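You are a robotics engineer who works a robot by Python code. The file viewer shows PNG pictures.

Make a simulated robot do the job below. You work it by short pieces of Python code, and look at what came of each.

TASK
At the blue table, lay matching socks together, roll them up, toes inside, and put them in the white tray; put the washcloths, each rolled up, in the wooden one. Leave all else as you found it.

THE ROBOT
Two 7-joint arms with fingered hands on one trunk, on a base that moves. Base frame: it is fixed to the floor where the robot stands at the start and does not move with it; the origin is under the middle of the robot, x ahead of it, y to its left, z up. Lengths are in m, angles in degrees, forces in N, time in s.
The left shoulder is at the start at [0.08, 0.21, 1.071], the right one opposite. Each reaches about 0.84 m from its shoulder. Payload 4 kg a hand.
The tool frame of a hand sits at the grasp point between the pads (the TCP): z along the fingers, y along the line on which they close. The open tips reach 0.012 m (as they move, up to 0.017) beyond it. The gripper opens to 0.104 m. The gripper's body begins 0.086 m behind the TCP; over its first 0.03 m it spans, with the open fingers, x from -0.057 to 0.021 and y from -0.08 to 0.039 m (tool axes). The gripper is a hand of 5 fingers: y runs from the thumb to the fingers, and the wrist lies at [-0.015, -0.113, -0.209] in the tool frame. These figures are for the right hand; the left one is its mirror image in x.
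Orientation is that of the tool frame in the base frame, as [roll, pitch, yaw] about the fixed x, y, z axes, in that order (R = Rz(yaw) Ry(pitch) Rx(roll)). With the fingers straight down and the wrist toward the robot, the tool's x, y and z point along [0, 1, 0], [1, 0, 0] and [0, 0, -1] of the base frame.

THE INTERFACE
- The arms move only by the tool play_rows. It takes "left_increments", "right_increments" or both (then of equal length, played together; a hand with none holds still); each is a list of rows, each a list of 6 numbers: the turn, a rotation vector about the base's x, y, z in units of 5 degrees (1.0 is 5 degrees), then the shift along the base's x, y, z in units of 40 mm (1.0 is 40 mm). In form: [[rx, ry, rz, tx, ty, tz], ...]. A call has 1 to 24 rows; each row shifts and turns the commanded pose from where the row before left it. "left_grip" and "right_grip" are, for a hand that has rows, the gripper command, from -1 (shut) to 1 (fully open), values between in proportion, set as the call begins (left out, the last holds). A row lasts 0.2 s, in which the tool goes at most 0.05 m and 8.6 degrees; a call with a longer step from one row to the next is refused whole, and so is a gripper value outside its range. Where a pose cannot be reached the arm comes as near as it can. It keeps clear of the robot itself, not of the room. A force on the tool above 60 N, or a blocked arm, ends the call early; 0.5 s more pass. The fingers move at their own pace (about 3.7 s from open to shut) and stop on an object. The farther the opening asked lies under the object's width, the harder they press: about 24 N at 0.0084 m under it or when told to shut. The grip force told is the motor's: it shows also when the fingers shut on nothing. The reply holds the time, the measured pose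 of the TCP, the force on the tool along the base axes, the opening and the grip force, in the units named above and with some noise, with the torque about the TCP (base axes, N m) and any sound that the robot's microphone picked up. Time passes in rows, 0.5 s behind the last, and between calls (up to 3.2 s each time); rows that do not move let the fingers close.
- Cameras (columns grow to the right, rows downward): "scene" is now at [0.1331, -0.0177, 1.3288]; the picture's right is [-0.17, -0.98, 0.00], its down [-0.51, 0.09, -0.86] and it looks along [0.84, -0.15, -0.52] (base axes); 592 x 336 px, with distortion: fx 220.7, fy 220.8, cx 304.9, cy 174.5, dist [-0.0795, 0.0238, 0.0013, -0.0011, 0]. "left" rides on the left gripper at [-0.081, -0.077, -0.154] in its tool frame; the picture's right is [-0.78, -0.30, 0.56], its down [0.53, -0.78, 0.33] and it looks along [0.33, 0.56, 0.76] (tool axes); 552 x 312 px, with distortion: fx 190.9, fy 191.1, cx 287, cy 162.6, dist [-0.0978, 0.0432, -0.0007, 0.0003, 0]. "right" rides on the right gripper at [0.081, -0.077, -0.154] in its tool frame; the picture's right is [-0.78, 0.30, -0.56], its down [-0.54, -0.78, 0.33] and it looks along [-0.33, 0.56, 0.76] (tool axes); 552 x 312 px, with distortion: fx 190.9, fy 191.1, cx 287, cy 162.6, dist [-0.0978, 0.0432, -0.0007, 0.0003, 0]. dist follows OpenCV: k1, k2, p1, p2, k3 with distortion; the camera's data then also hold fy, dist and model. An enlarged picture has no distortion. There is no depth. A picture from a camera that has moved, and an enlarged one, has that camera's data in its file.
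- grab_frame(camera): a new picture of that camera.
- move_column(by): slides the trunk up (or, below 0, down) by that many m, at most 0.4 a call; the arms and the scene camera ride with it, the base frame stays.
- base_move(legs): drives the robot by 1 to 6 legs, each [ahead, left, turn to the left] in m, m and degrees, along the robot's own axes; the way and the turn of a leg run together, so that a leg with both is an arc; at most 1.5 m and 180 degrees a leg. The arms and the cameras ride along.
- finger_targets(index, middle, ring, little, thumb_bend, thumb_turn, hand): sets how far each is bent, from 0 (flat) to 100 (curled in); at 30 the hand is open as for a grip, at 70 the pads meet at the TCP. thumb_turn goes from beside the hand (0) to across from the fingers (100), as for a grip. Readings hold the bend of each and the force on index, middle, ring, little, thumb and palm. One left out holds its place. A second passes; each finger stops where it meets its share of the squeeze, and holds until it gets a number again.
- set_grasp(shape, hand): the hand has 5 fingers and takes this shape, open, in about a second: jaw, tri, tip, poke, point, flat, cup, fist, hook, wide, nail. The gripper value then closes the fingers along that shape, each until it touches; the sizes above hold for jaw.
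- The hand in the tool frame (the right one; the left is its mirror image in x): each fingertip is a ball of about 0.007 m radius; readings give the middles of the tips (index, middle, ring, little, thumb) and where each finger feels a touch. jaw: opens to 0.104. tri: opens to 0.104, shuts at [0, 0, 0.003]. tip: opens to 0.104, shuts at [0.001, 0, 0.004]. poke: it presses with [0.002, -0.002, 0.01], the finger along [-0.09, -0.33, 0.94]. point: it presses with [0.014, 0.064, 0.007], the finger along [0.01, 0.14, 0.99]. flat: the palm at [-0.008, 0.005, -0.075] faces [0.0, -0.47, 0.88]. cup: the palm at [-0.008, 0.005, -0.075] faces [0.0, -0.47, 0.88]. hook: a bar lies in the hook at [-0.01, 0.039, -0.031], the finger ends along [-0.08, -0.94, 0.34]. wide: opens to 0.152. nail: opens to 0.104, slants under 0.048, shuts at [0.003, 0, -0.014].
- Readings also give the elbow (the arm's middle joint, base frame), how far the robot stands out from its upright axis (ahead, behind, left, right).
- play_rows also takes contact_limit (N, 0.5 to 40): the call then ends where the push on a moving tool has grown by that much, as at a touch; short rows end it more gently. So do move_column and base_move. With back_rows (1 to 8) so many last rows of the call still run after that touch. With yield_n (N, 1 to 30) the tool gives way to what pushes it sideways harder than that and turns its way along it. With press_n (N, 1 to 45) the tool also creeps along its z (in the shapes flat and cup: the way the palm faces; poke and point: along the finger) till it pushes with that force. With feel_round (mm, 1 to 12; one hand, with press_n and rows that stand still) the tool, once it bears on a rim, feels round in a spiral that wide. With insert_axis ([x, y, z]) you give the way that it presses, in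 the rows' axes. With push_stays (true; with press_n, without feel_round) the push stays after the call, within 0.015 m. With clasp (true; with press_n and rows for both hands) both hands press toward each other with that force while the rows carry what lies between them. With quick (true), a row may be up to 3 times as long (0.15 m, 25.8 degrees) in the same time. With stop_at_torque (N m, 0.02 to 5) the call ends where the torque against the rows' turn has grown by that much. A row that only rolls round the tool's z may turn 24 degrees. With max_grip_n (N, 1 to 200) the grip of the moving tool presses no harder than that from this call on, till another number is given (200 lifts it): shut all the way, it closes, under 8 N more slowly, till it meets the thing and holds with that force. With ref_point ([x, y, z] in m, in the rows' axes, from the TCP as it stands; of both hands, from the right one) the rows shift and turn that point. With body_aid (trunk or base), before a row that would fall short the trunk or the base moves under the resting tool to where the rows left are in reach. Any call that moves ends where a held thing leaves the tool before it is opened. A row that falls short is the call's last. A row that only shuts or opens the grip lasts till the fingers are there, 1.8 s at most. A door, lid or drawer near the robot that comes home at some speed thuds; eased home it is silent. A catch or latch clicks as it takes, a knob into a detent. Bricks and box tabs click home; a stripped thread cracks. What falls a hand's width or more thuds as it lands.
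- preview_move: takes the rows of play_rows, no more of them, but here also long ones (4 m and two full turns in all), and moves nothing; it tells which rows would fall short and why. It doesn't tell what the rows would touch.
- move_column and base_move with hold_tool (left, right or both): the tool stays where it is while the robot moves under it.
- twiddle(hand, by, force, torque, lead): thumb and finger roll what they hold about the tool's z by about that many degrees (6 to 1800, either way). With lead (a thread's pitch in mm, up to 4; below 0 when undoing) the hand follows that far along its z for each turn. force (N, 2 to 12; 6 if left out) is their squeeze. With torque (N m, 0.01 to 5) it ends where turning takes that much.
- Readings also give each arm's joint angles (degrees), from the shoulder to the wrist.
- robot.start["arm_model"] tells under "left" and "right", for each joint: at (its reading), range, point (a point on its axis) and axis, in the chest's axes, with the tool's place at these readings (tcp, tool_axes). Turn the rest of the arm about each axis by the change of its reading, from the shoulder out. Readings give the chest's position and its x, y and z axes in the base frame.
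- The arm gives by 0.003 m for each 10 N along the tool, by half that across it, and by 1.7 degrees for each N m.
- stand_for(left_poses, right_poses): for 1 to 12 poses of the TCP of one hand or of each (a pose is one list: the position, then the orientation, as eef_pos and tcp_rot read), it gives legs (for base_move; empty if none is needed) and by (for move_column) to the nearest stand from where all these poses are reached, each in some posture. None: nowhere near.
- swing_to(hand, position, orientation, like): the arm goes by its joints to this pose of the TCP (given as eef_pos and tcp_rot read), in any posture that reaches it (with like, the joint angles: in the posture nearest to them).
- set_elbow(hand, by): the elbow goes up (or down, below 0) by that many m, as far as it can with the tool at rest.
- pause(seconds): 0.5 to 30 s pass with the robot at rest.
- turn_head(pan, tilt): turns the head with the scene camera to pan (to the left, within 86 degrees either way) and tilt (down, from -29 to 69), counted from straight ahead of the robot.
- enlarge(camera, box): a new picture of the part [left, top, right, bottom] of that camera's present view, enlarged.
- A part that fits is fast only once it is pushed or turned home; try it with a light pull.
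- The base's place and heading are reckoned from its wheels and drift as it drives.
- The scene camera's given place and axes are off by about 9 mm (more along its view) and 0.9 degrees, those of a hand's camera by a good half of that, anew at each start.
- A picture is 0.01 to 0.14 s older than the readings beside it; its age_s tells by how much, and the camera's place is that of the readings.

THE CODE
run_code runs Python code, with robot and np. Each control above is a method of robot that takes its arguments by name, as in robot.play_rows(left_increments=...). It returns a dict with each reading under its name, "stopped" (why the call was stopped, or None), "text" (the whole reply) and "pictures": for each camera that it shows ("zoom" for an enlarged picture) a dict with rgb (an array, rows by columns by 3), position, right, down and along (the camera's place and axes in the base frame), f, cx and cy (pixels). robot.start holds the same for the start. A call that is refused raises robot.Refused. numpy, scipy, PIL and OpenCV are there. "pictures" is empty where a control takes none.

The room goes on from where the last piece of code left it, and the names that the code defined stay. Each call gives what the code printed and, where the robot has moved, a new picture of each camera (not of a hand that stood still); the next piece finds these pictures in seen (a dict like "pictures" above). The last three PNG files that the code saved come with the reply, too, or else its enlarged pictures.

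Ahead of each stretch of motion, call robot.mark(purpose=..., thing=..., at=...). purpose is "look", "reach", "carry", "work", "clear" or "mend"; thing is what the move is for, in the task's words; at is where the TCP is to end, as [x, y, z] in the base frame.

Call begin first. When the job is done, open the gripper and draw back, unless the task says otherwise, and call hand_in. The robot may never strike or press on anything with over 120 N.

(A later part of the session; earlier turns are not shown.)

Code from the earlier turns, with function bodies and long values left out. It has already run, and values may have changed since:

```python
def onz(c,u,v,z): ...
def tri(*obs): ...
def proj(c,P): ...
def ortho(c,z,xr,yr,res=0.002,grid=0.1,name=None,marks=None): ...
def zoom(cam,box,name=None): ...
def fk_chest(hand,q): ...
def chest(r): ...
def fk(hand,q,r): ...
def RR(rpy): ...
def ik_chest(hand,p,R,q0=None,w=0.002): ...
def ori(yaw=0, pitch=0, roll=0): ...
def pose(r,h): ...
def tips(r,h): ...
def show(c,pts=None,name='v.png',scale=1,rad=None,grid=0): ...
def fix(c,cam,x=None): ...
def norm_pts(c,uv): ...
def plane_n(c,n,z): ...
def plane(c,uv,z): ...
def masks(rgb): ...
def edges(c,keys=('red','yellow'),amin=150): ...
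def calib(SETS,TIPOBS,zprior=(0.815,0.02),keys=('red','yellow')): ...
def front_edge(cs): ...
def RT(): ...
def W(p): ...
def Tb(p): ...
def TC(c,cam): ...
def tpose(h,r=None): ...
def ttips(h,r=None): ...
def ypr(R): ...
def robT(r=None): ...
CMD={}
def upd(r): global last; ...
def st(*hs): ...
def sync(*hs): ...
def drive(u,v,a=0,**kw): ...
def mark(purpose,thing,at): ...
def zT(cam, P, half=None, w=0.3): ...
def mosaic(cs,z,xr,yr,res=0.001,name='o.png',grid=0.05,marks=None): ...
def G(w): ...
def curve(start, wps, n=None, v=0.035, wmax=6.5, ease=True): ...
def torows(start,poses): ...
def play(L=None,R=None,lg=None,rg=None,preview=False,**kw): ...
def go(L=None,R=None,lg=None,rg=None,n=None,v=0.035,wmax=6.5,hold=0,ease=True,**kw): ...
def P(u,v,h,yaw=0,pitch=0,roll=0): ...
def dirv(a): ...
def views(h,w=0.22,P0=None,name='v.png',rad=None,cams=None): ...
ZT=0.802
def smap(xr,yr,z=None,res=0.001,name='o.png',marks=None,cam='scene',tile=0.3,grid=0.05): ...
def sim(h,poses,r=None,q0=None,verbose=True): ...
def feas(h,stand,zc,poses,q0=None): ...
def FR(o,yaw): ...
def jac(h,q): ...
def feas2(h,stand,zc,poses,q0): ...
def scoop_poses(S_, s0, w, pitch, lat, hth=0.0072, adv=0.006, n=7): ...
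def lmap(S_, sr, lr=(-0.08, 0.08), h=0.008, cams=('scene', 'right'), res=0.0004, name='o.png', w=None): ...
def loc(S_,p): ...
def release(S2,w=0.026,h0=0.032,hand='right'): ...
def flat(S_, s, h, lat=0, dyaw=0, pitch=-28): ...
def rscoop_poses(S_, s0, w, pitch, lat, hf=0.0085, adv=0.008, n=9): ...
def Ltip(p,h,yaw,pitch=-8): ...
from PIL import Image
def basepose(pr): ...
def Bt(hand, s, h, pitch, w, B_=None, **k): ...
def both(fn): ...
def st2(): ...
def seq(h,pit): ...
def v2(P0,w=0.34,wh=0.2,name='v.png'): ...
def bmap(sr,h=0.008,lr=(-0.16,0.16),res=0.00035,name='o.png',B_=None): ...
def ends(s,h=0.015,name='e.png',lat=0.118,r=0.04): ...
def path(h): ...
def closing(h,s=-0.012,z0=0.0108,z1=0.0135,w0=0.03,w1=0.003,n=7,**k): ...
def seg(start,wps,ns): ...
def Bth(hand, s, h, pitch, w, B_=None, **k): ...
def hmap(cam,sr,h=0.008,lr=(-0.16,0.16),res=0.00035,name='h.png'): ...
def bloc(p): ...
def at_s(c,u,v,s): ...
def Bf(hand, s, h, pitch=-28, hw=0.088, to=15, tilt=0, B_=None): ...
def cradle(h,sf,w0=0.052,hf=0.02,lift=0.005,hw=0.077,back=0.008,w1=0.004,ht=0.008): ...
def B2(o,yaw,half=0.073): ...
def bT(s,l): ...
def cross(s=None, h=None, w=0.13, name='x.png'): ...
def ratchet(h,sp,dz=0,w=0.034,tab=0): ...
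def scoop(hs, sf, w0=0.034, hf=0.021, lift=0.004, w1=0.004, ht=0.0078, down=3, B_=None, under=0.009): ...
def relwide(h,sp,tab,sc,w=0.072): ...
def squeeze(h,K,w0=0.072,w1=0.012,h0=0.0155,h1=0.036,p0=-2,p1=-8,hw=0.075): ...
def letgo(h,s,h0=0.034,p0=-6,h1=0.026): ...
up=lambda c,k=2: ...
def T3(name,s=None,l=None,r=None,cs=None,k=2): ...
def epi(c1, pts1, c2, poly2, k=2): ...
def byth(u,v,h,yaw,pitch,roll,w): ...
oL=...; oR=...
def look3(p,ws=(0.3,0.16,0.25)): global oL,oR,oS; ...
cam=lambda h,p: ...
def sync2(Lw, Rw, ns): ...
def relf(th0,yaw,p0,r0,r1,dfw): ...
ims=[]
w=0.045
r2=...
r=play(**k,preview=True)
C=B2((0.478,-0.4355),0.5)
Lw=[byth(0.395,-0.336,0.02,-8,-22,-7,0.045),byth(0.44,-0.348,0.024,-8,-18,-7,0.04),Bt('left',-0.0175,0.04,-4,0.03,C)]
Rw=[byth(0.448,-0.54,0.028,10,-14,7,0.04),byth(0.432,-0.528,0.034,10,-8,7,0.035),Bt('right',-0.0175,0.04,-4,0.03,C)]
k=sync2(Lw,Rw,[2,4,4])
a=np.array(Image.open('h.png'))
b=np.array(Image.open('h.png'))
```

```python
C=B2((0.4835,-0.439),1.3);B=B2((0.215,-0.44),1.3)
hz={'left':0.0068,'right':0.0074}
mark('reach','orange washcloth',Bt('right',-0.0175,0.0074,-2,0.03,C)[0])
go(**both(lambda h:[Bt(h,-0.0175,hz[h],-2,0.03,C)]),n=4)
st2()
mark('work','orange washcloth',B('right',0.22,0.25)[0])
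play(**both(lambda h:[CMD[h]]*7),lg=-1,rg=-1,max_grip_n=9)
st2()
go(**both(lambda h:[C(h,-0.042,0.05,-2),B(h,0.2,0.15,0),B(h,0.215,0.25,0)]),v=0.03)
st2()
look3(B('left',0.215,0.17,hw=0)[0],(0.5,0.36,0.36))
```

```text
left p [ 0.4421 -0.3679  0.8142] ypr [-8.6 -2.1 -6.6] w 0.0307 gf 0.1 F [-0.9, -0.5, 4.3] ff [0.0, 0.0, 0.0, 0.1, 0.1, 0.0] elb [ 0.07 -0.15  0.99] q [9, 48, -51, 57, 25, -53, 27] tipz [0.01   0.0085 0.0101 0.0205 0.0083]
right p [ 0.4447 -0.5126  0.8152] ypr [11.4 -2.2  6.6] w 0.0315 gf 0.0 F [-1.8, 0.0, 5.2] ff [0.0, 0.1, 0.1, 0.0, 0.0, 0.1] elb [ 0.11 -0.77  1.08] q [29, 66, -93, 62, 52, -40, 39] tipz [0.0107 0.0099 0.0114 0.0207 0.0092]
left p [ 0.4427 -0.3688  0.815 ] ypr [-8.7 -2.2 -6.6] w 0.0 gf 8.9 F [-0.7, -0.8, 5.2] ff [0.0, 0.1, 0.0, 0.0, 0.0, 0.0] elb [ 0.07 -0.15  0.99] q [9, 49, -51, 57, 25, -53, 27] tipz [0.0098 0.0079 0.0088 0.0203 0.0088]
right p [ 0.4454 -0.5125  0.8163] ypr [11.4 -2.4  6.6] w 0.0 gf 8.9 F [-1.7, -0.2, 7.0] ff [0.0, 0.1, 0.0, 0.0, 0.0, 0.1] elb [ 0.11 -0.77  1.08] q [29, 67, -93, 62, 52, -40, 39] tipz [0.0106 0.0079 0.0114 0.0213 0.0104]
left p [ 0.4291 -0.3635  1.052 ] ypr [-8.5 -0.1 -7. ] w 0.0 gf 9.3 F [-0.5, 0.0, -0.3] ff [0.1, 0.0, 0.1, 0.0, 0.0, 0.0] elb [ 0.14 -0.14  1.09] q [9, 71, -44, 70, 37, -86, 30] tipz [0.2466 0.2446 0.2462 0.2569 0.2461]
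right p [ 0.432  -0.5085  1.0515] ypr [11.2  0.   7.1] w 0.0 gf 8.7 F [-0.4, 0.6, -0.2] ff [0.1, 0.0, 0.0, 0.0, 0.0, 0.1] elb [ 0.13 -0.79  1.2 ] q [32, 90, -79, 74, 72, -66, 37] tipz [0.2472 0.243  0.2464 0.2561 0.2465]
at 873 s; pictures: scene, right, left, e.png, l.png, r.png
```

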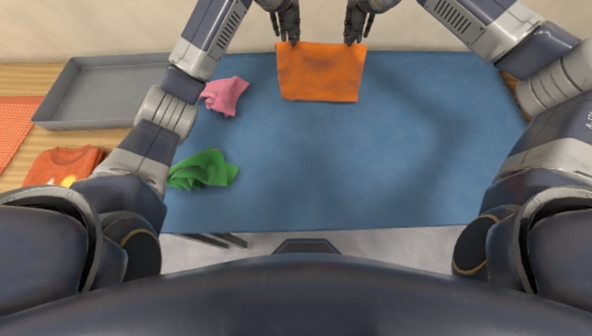

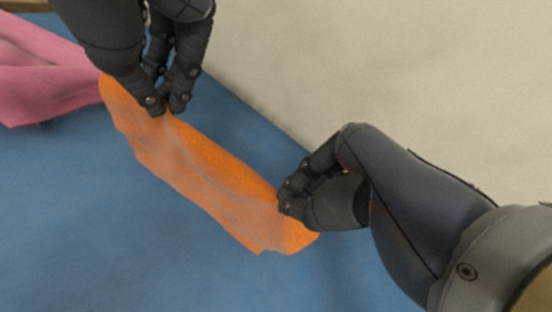

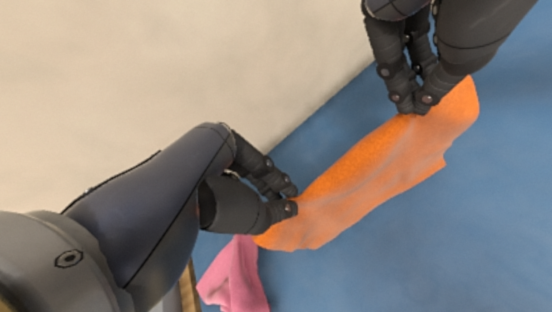

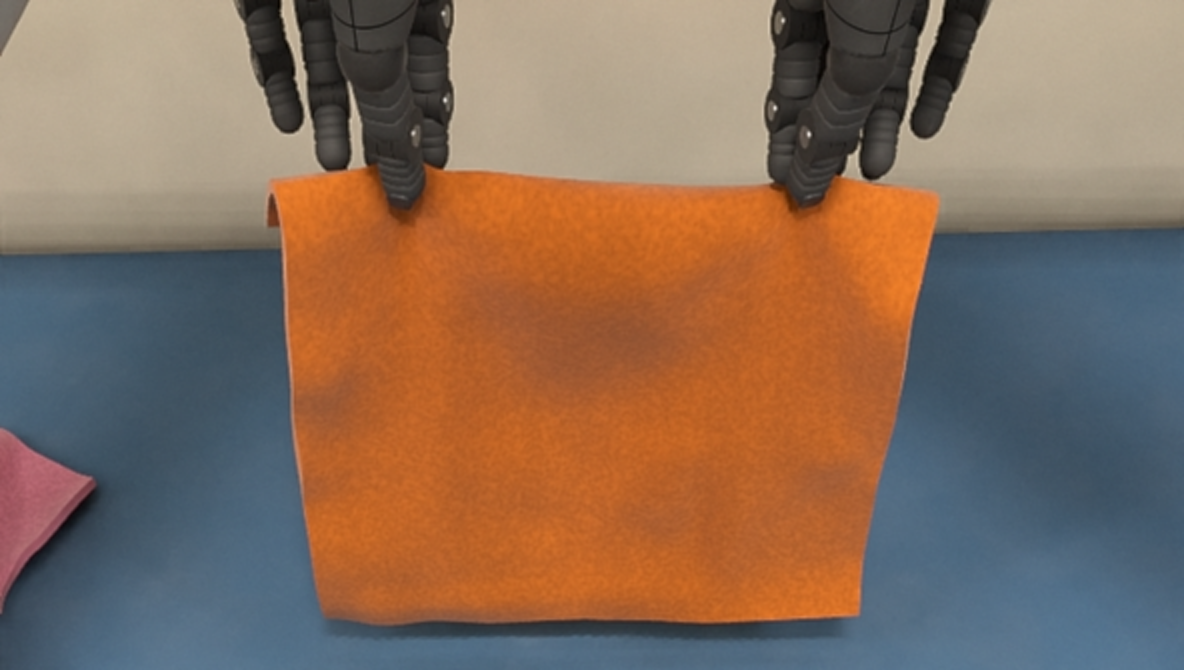

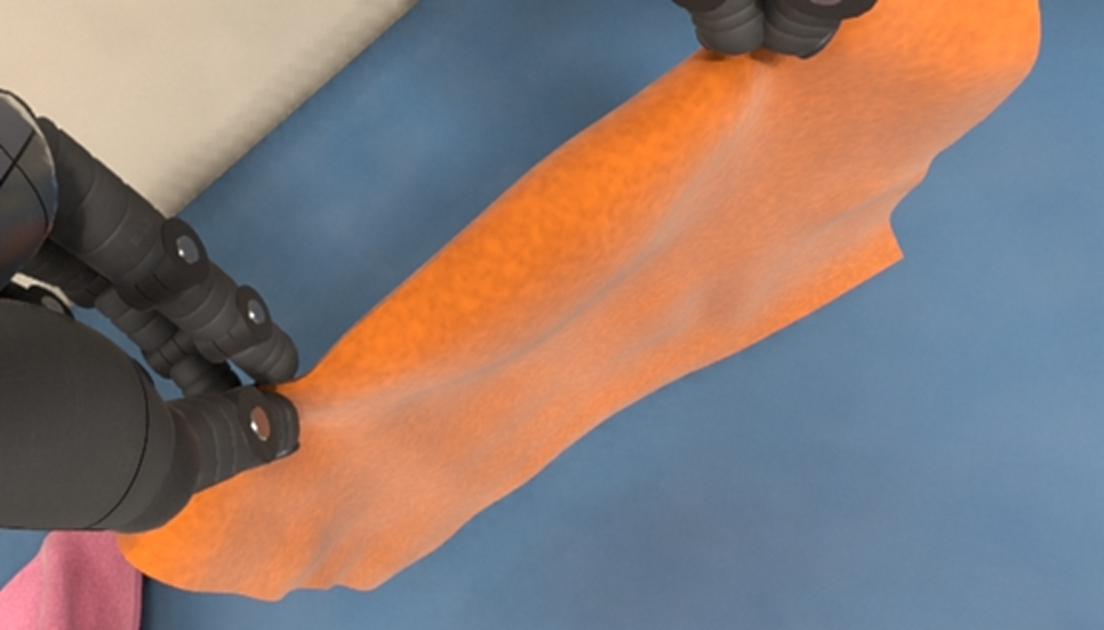

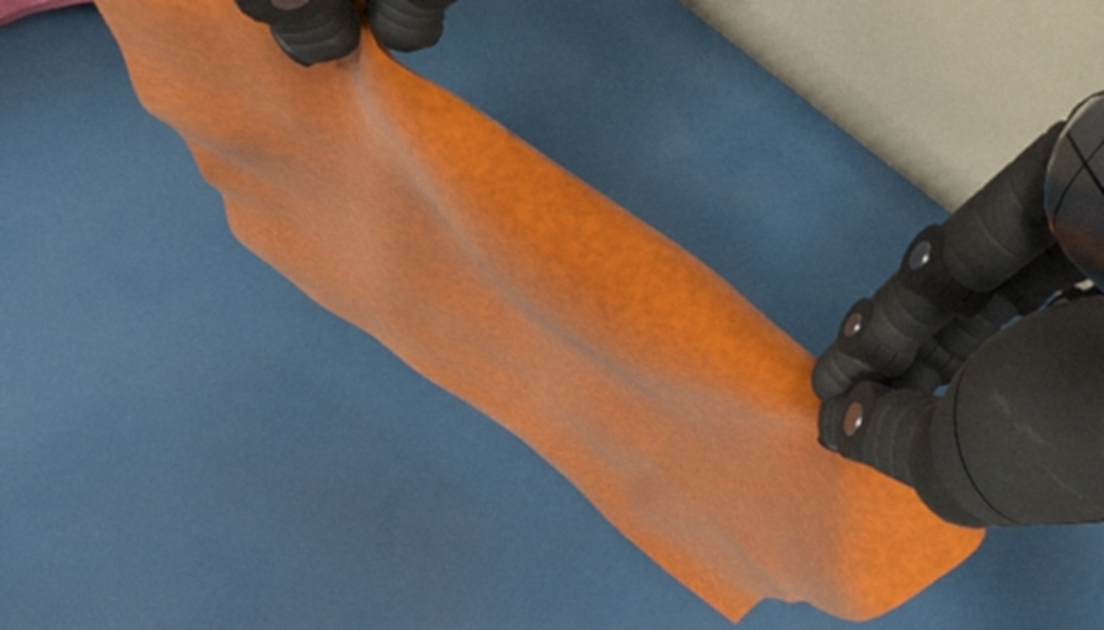

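```python
lay=lambda h:[B(h,0.21,0.222,0),B(h,0.175,0.185,0),B(h,0.10,0.125,4),B(h,0.04,0.07,16),B(h,0.027,0.055,22,hw=0.074)]
flip0=lambda h:[B(h,0.033,0.054,38,hw=0.074),B(h,0.043,0.047,50,hw=0.074),B(h,0.055,0.037,52,hw=0.074),B(h,0.066,0.029,52,hw=0.074)]
k=sync2(lay('left')+flip0('left'),lay('right')+flip0('right'),[2,2,4,3,2,3,2,2,2])
r=play(**k,preview=True)
if 'every row is in reach' in r['text']:
    mark('work','orange washcloth',B('right',0.066,0.029)[0]);play(**k);st2()
    bmap((-0.02,0.26),0.008,(-0.16,0.16),res=0.0005);ends(0.06,0.015,lat=0.125);cross(w=0.13)
```

```text
every row is in reach
left fingertips at the last pose, as now bent (base frame): [[0.938, -0.382, 0.825], [0.932, -0.365, 0.824], [0.926, -0.348, 0.828], [0.931, -0.33, 0.831], [0.927, -0.376, 0.836]]
right fingertips at the last pose, as now bent (base frame): [[0.959, -0.513, 0.829], [0.959, -0.53, 0.823], [0.961, -0.547, 0.827], [0.972, -0.562, 0.831], [0.954, -0.52, 0.834]]
left p [ 0.2796 -0.365   0.8306] ypr [  1.4  51.9 -12.5] w 0.0 gf 8.9 F [-2.2, 0.0, 0.9] ff [0.0, 0.1, 0.1, 0.1, 0.0, 0.0] elb [ 0.1  -0.16  1.01] q [5, 55, -45, 49, 51, -101, 38] tipz [0.0239 0.0223 0.0257 0.0292 0.0344]
right p [ 0.2818 -0.5123  0.8304] ypr [ 1.6 51.9 12.7] w 0.0 gf 8.5 F [-1.7, 0.6, 1.5] ff [0.0, 0.0, 0.0, 0.0, 0.0, 0.1] elb [ 0.13 -0.75  1.1 ] q [24, 71, -90, 54, 90, -85, 38] tipz [0.0269 0.0205 0.0247 0.028  0.0307]
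at 878 s; pictures: scene, right, left, o.png, e.png, x.png
```

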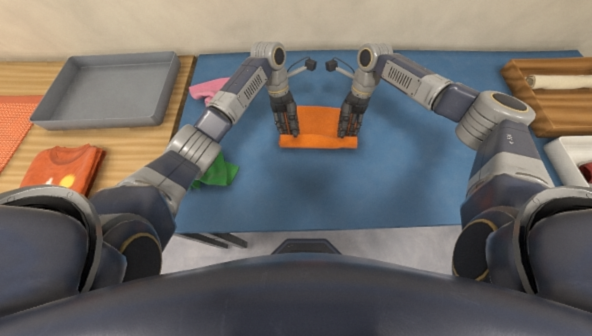

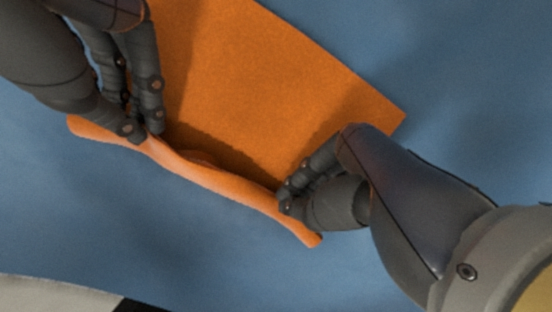

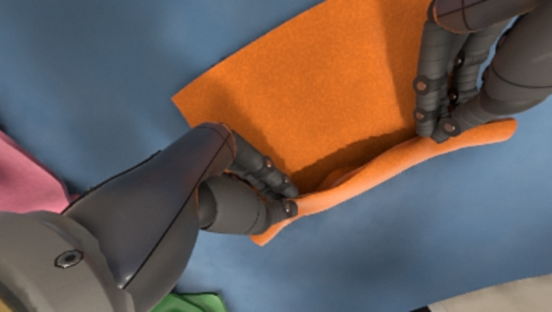

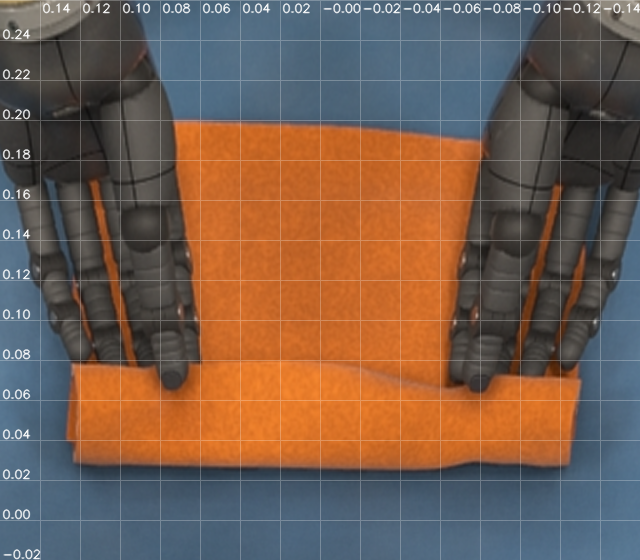

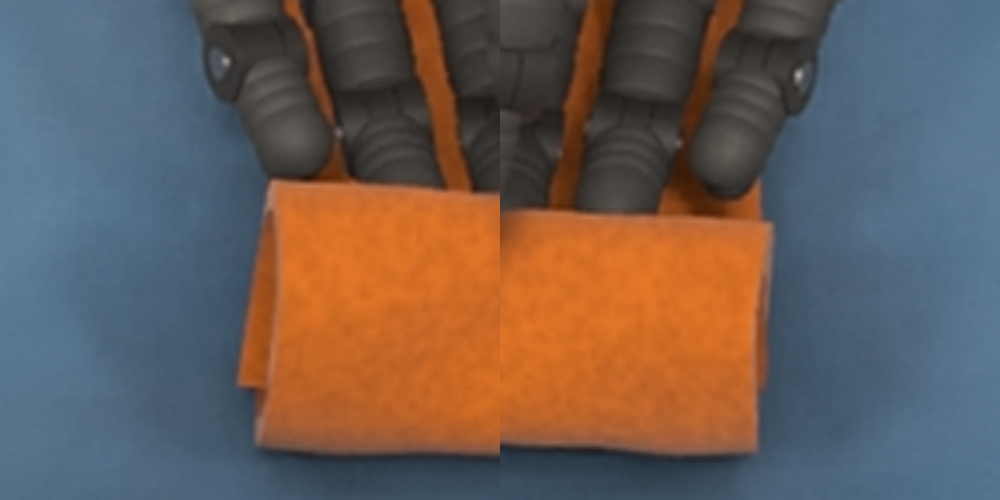

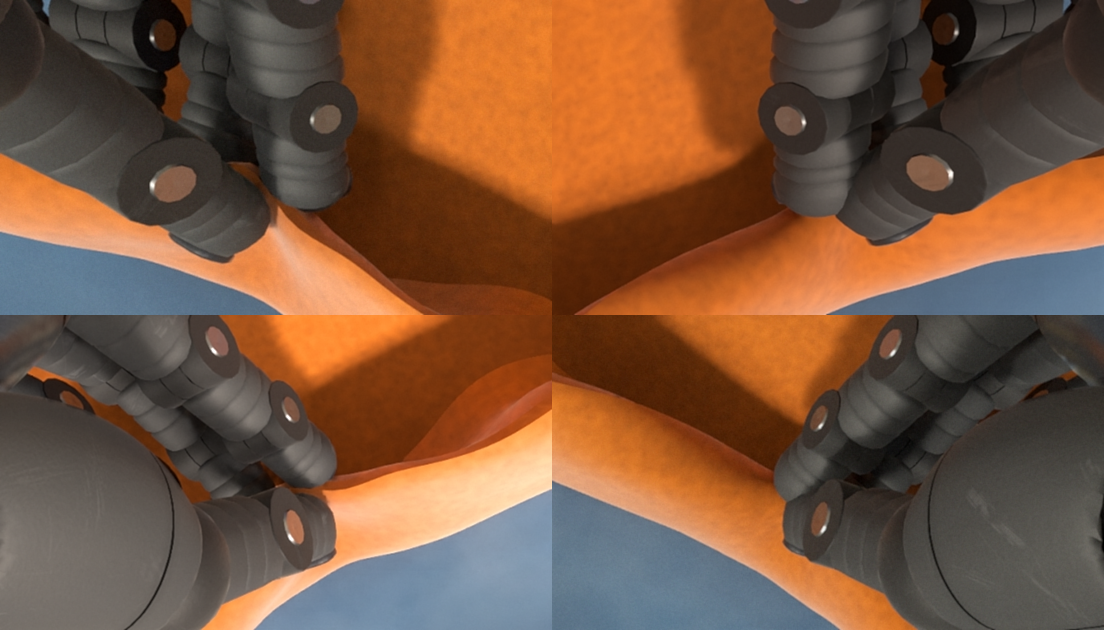

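```python
def mid(s,h=0.012,w=0.17,name='m.png'):
    ims=[show(zT(c,B('left',s,h,hw=0)[0],w=w),None,None) for c in ('left','right')]
    Image.fromarray(np.hstack(ims)).resize((1400,400),Image.BICUBIC).save(name)
mid(0.055)
print(bT(ttips('left')).round(4) if 0 else '')
```

```text
at 878 s; pictures: m.png
```

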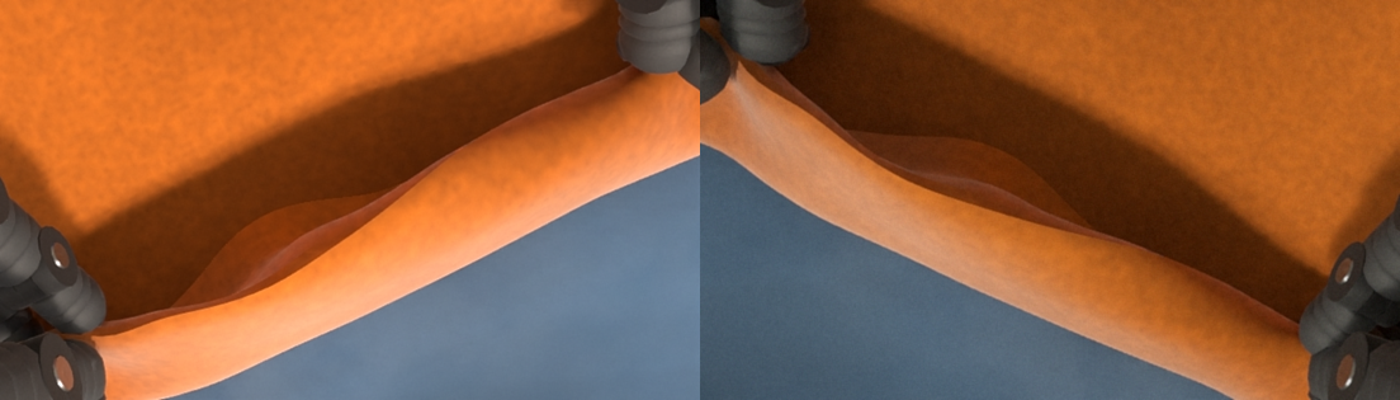

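```python
mark('work','orange washcloth',B('right',0.076,0.029)[0])
go(**both(lambda h:[B(h,0.072,0.041,52,hw=0.076),B(h,0.086,0.039,52,hw=0.077),B(h,0.085,0.031,52,hw=0.076)]),n=7)
st2();mid(0.07);bmap((-0.02,0.26),0.008,(-0.16,0.16),res=0.0005);ends(0.06,0.015,lat=0.125)
```

```text
left p [ 0.2991 -0.3629  0.8332] ypr [  1.4  51.8 -12.5] w 0.0 gf 9.2 F [-0.9, 0.8, 3.3] ff [0.0, 0.0, 0.1, 0.0, 0.1, 0.1] elb [ 0.11 -0.17  1.03] q [2, 58, -44, 41, 51, -99, 34] tipz [0.0265 0.0249 0.0283 0.0318 0.037 ]
right p [ 0.3015 -0.5138  0.833 ] ypr [ 1.5 51.9 12.5] w 0.0 gf 9.3 F [-0.2, -0.4, -0.1] ff [0.0, 0.0, 0.1, 0.1, 0.0, 0.1] elb [ 0.14 -0.73  1.1 ] q [20, 72, -88, 47, 91, -86, 35] tipz [0.0295 0.0231 0.0273 0.0307 0.0333]
at 880 s; pictures: scene, right, left, m.png, o.png, e.png
```

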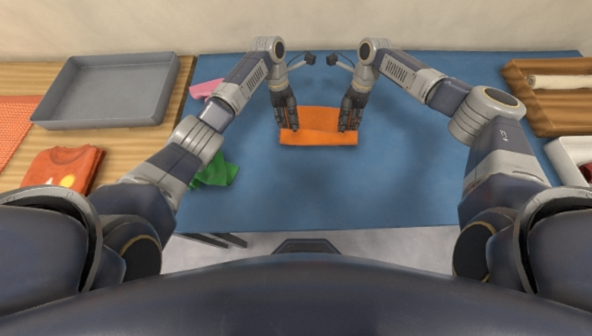

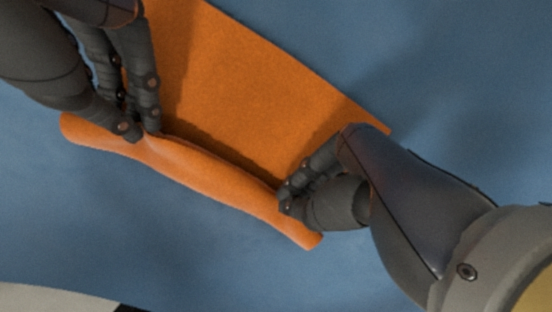

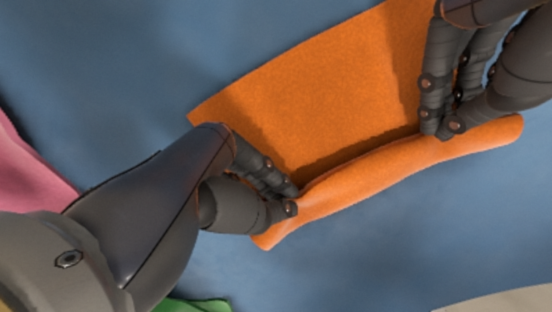

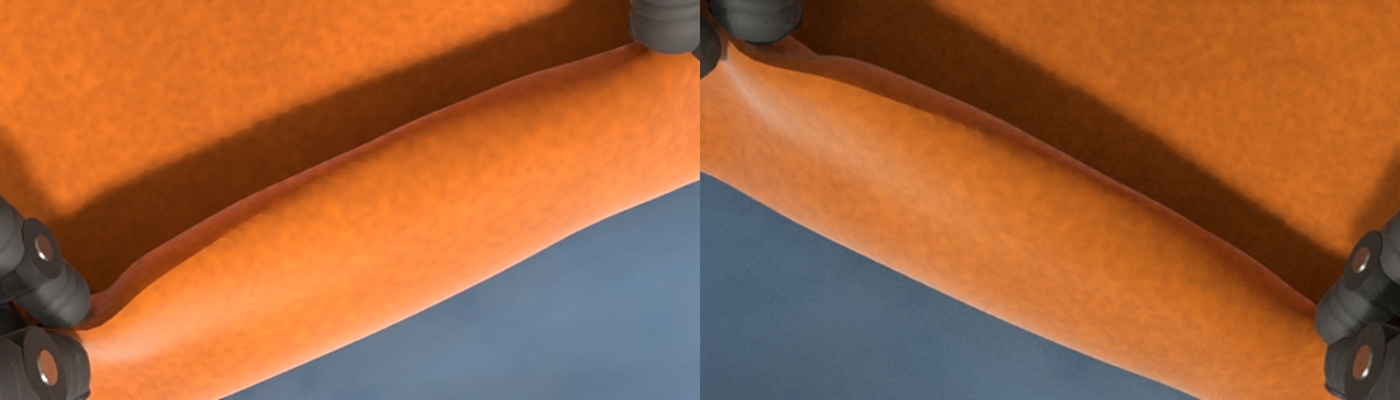

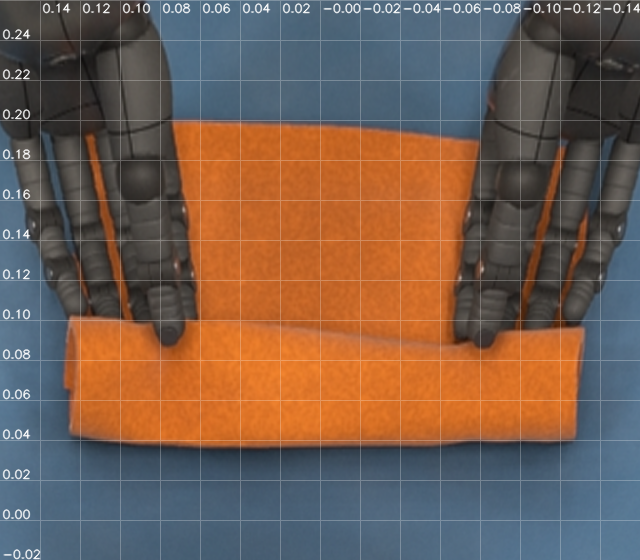

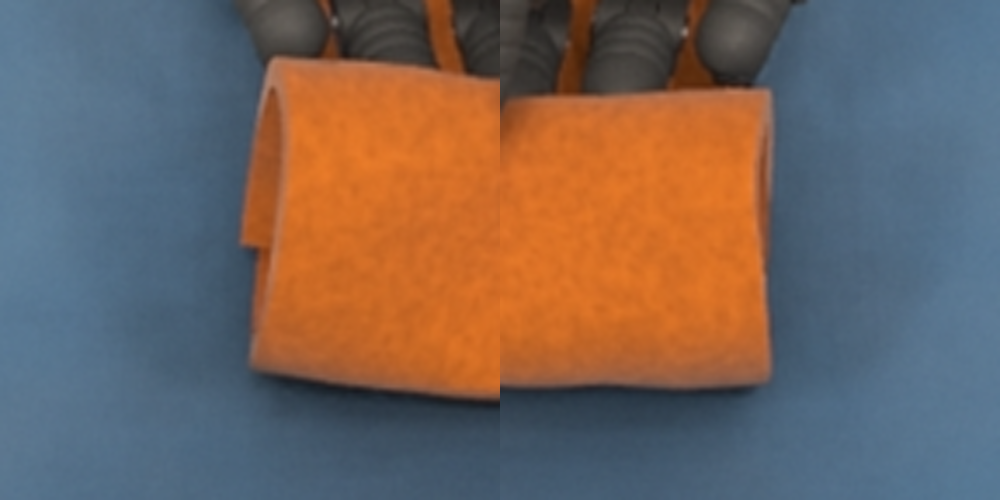

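```python
mark('work','orange washcloth',B('left',0.04,0.036)[0])
go(**both(lambda h:[B(h,0.074,0.029,52,hw=0.074)]),n=3)
ratchet('left',0.074,dz=0.002,tab=0.004)
st2();bmap((-0.02,0.16),0.008,(-0.16,0.16),res=0.0004);ends(0.05,0.015,lat=0.125);cross(0.05,0.015,w=0.14)
```

```text
left p [ 0.2489 -0.3663  0.8438] ypr [-8.7 -8.9 -5.6] w 0.0322 gf 0.0 F [-0.3, -1.5, 0.3] ff [0.0, 0.0, 0.1, 0.0, 0.0, 0.0] elb [-0.11 -0.15  0.9 ] q [44, 11, -77, 109, -4, -68, 27] tipz [0.0421 0.0405 0.043  0.0541 0.0347]
right p [ 0.2904 -0.5121  0.8305] ypr [ 1.6 51.8 12.7] w 0.0 gf 9.1 F [0.9, -0.2, 0.3] ff [0.1, 0.1, 0.0, 0.0, 0.1, 0.0] elb [ 0.14 -0.74  1.1 ] q [22, 71, -89, 50, 90, -86, 37] tipz [0.027  0.0206 0.0248 0.0281 0.0308]
at 884 s; pictures: scene, right, left, o.png, e.png, x.png
```

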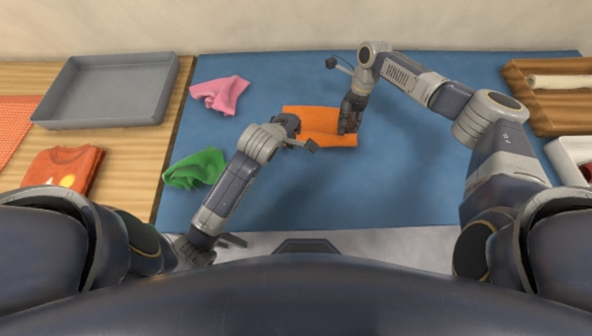

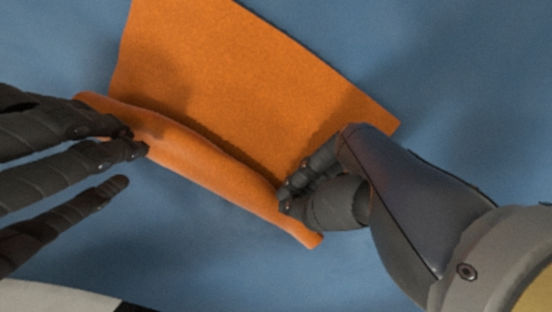

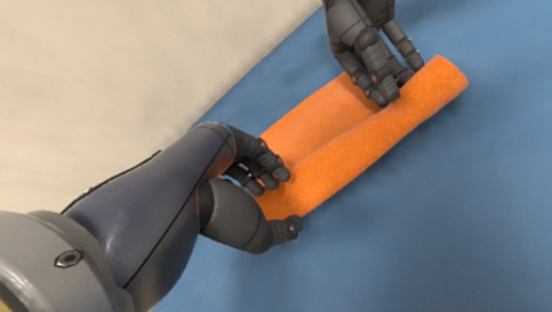

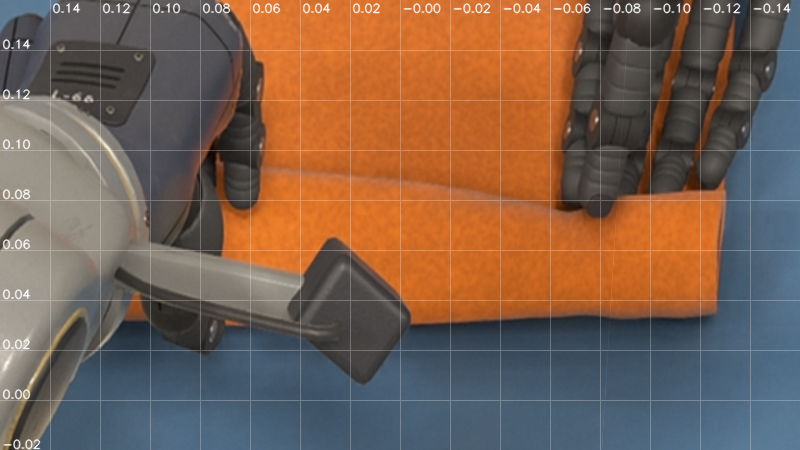

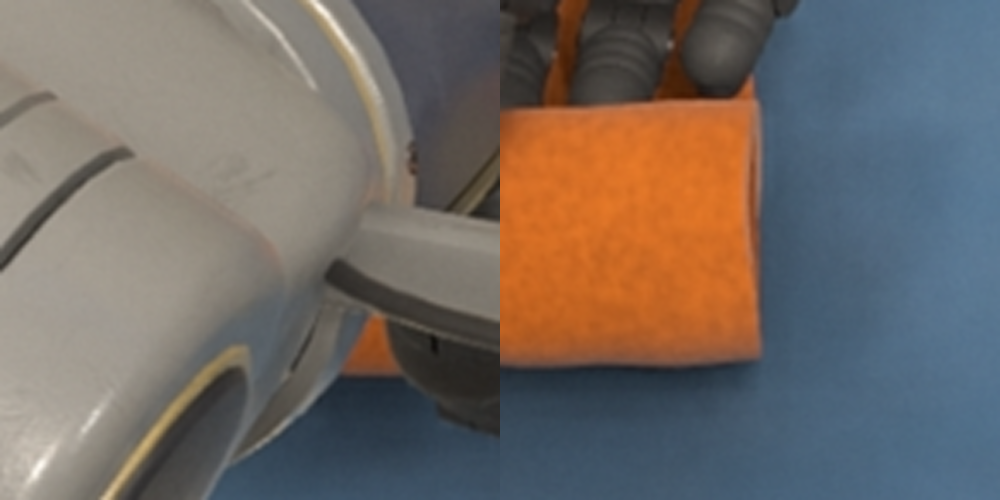

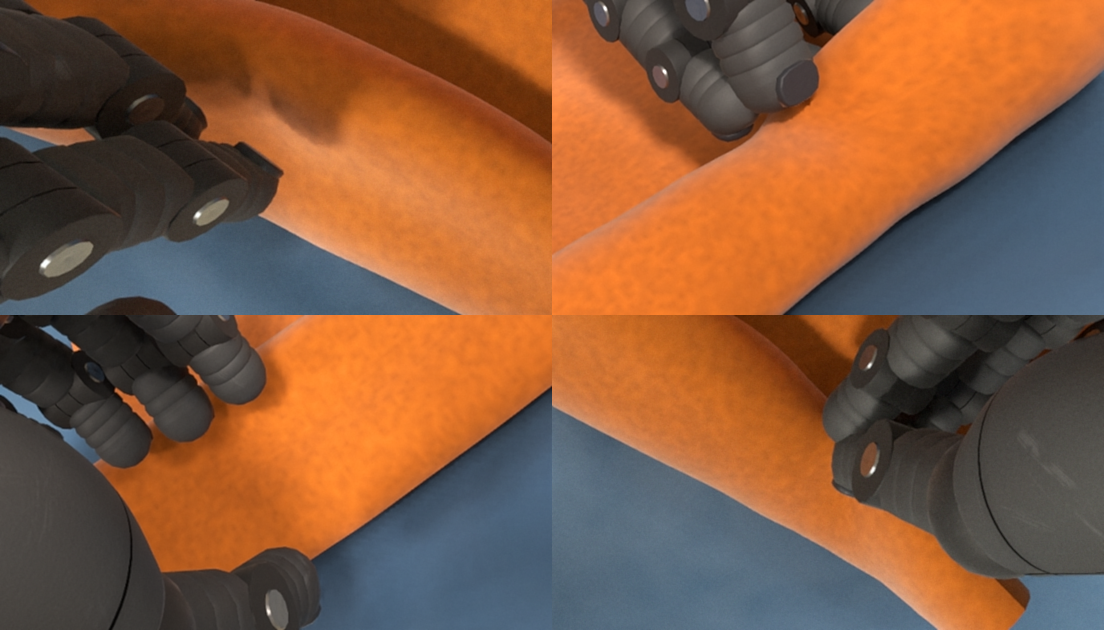

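```python
scoop(['left'],{'left':0.060},hf=0.022,under=0.008)
st2();cross(0.05,0.018,w=0.14)
```

```text
left p [ 0.2609 -0.3663  0.8278] ypr [ -9.7 -24.5  -2.2] w 0.0 gf 8.7 F [-1.6, -1.6, -2.7] ff [0.1, 0.1, 0.1, 0.0, 0.1, 0.0] elb [-0.22 -0.27  0.92] q [46, -18, -60, 106, -12, -35, -2] tipz [0.0234 0.0217 0.0252 0.0365 0.0196]
right p [ 0.2904 -0.5122  0.8305] ypr [ 1.5 51.9 12.5] w 0.0 gf 9.0 F [0.2, -0.9, 0.6] ff [0.0, 0.0, 0.1, 0.0, 0.1, 0.1] elb [ 0.14 -0.74  1.1 ] q [22, 71, -89, 50, 90, -86, 37] tipz [0.027  0.0206 0.0248 0.0282 0.0308]
at 887 s; pictures: scene, left, x.png
```

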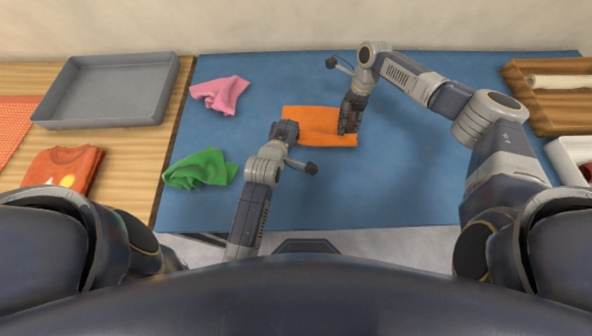

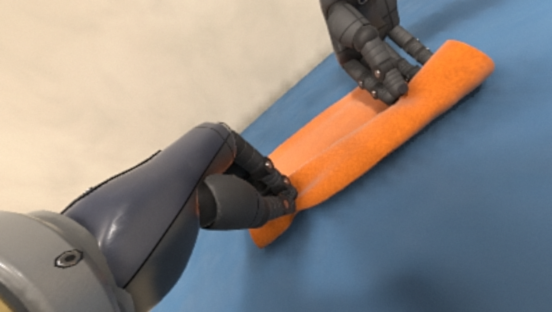

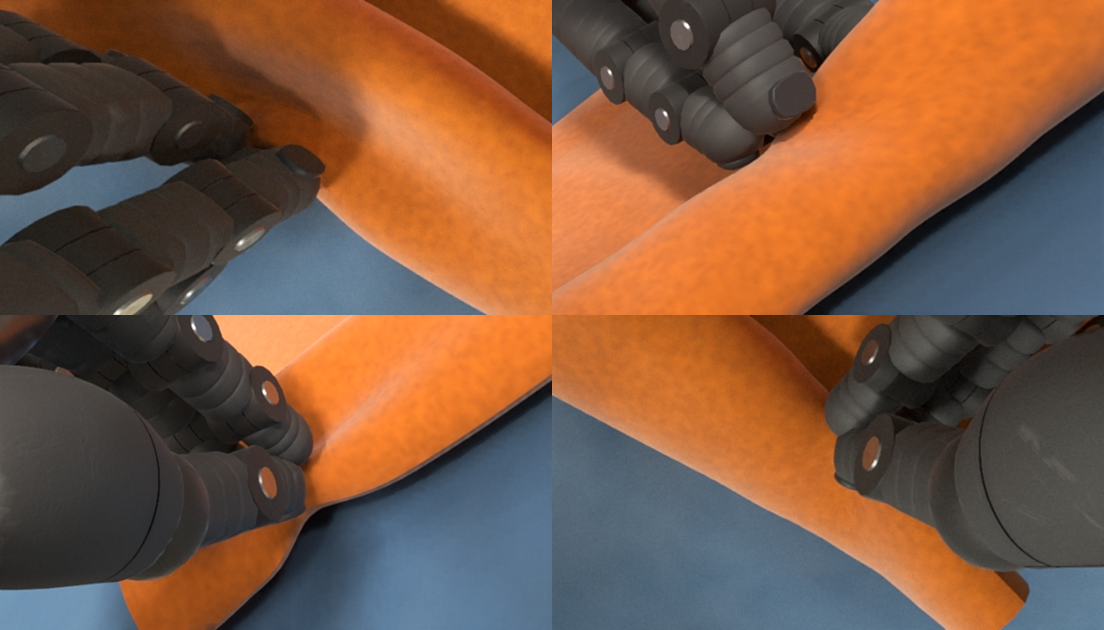

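```python
mark('work','orange washcloth',B('right',0.04,0.036)[0])
ratchet('right',0.074,dz=0.002,tab=0.004)
st2();bmap((-0.02,0.16),0.008,(-0.16,0.16),res=0.0004);hmap('right',(0.0,0.1),0.012);cross(0.05,0.015,w=0.14)
```

```text
left p [ 0.2613 -0.3667  0.8273] ypr [ -9.7 -24.5  -2.2] w 0.0 gf 7.7 F [-0.8, -2.4, -1.0] ff [0.0, 0.0, 0.0, 0.1, 0.1, 0.1] elb [-0.22 -0.27  0.92] q [46, -18, -61, 106, -12, -35, -1] tipz [0.0236 0.0212 0.0247 0.0351 0.0194]
right p [ 0.2515 -0.5119  0.8437] ypr [11.5 -8.8  5.5] w 0.0349 gf 0.0 F [-0.5, -0.7, 0.3] ff [0.0, 0.1, 0.0, 0.0, 0.0, 0.0] elb [ 0.01 -0.85  1.06] q [58, 61, -114, 114, 12, -56, 72] tipz [0.0414 0.04   0.043  0.0529 0.0354]
at 889 s; pictures: scene, right, o.png, h.png, x.png
```

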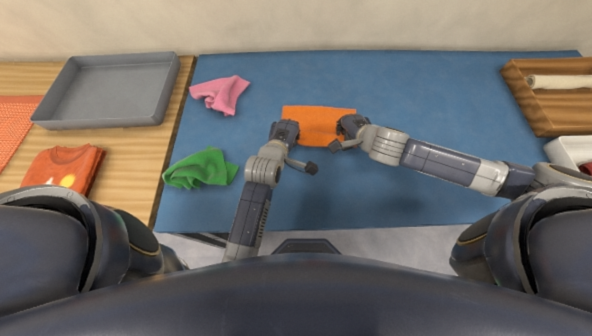

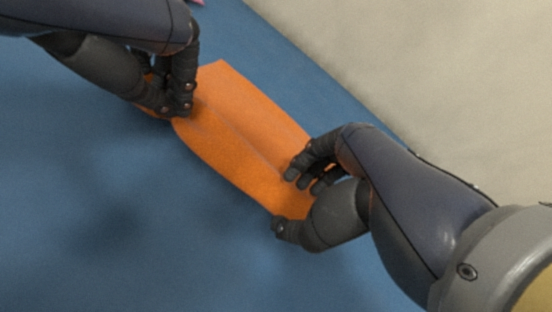

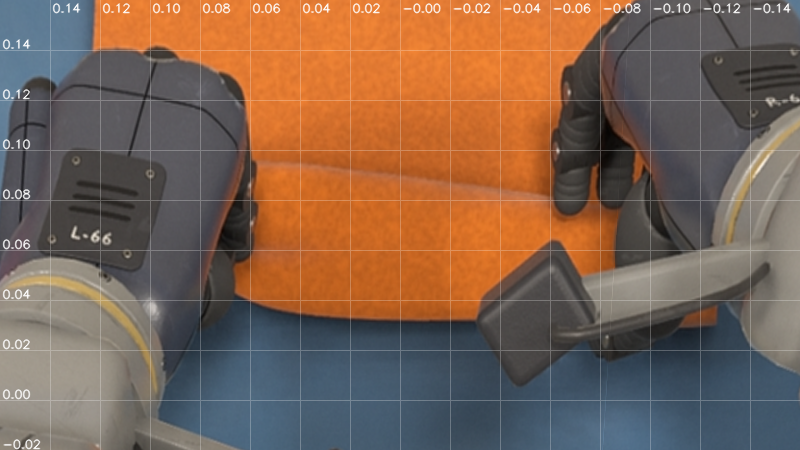

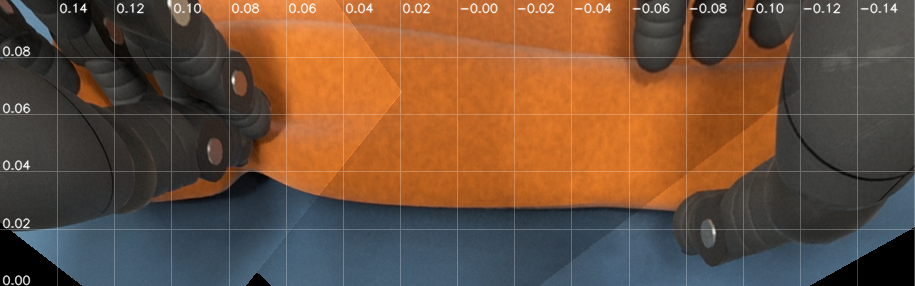

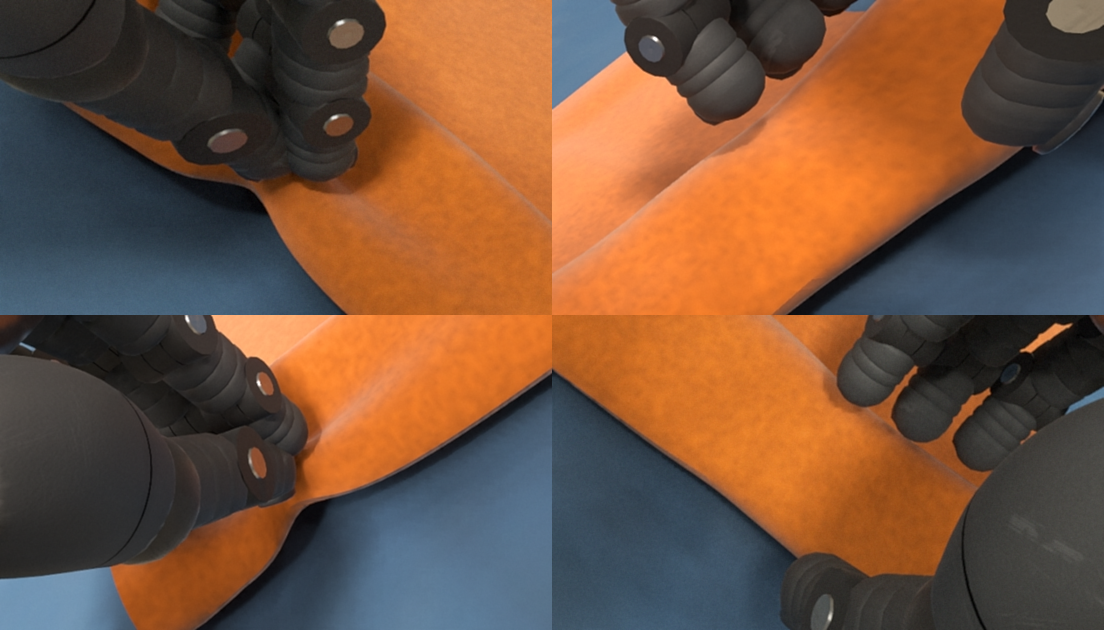

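```python
scoop(['right'],{'right':0.060},hf=0.022,under=0.008,ht=0.0083)
st2();cross(0.05,0.018,w=0.14,name='x0.png')
def flip(s0,s1,hw=0.074,h1=0.031):
    d=s1-s0
    way=lambda h:[B(h,s0,0.039,-4,hw=hw),B(h,s0+0.19*d,0.046,18,hw=hw),B(h,s0+0.55*d,0.045,37,hw=hw),B(h,s0+0.85*d,0.037,47,hw=hw),B(h,s1,h1,50,hw=hw)]
    mark('work',CLOTH,B('right',s1,h1)[0])
    return play(**sync2(way('left'),way('right'),[4,3,3,2,2]))
CLOTH='orange washcloth'
```

```text
left p [ 0.261  -0.3668  0.8274] ypr [ -9.7 -24.5  -2.2] w 0.0 gf 7.7 F [-0.8, -2.6, -1.0] ff [0.1, 0.0, 0.1, 0.0, 0.0, 0.0] elb [-0.22 -0.27  0.91] q [46, -18, -61, 106, -12, -35, -1] tipz [0.0237 0.0213 0.0248 0.0352 0.0195]
right p [ 0.2628 -0.512   0.8271] ypr [ 12.3 -24.5   2.3] w 0.0 gf 3.0 F [0.2, 2.8, 0.3] ff [0.0, 0.0, 0.0, 0.0, 0.0, 0.0] elb [-0.05 -0.84  1.01] q [68, 49, -126, 110, -23, -48, 80] tipz [0.0234 0.0226 0.0241 0.0348 0.015 ]
at 892 s; pictures: scene, right, x0.png
```

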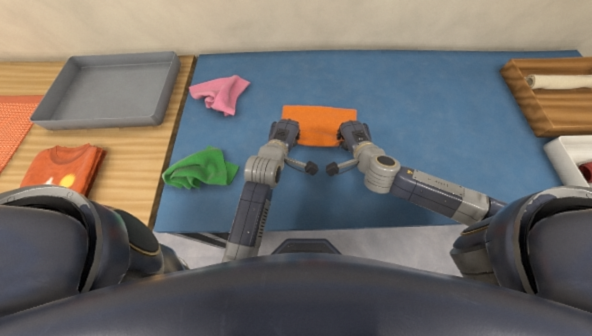

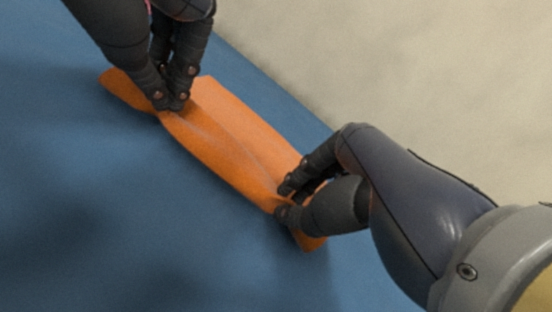

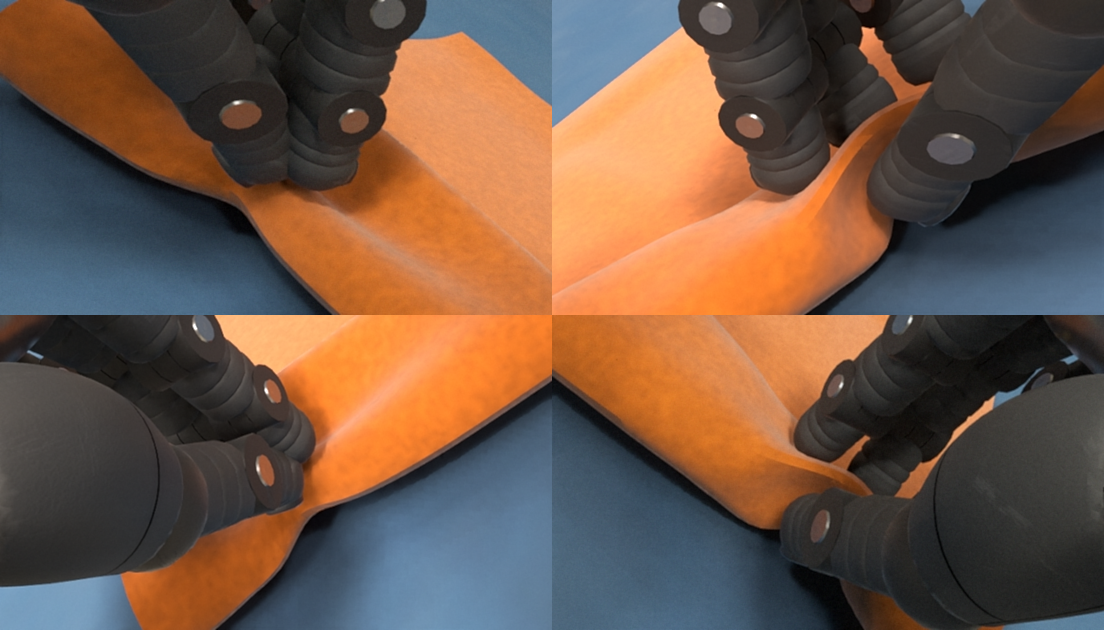

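```python
flip(0.045,0.096)
def chk(s):
    st2();mid(s);bmap((s-0.09,s+0.15),0.008,(-0.16,0.16),res=0.0005);ends(s-0.015,0.015,lat=0.125)
chk(0.09)
```

```text
left p [ 0.3103 -0.3645  0.8332] ypr [  0.9  49.8 -12.9] w 0.0 gf 8.0 F [-1.9, -0.6, 2.1] ff [0.0, 0.0, 0.1, 0.0, 0.1, 0.1] elb [ 0.11 -0.17  1.03] q [2, 60, -45, 40, 52, -97, 34] tipz [0.0279 0.0259 0.027  0.032  0.0321]
right p [ 0.3128 -0.5114  0.8325] ypr [ 1.5 50.  12.7] w 0.0 gf 7.7 F [0.4, 1.5, 0.0] ff [0.1, 0.0, 0.0, 0.0, 0.1, 0.0] elb [ 0.14 -0.73  1.11] q [19, 73, -90, 45, 92, -84, 34] tipz [0.0244 0.0218 0.0265 0.0314 0.0366]
at 904 s; pictures: scene, right, left, m.png, o.png, e.png
```

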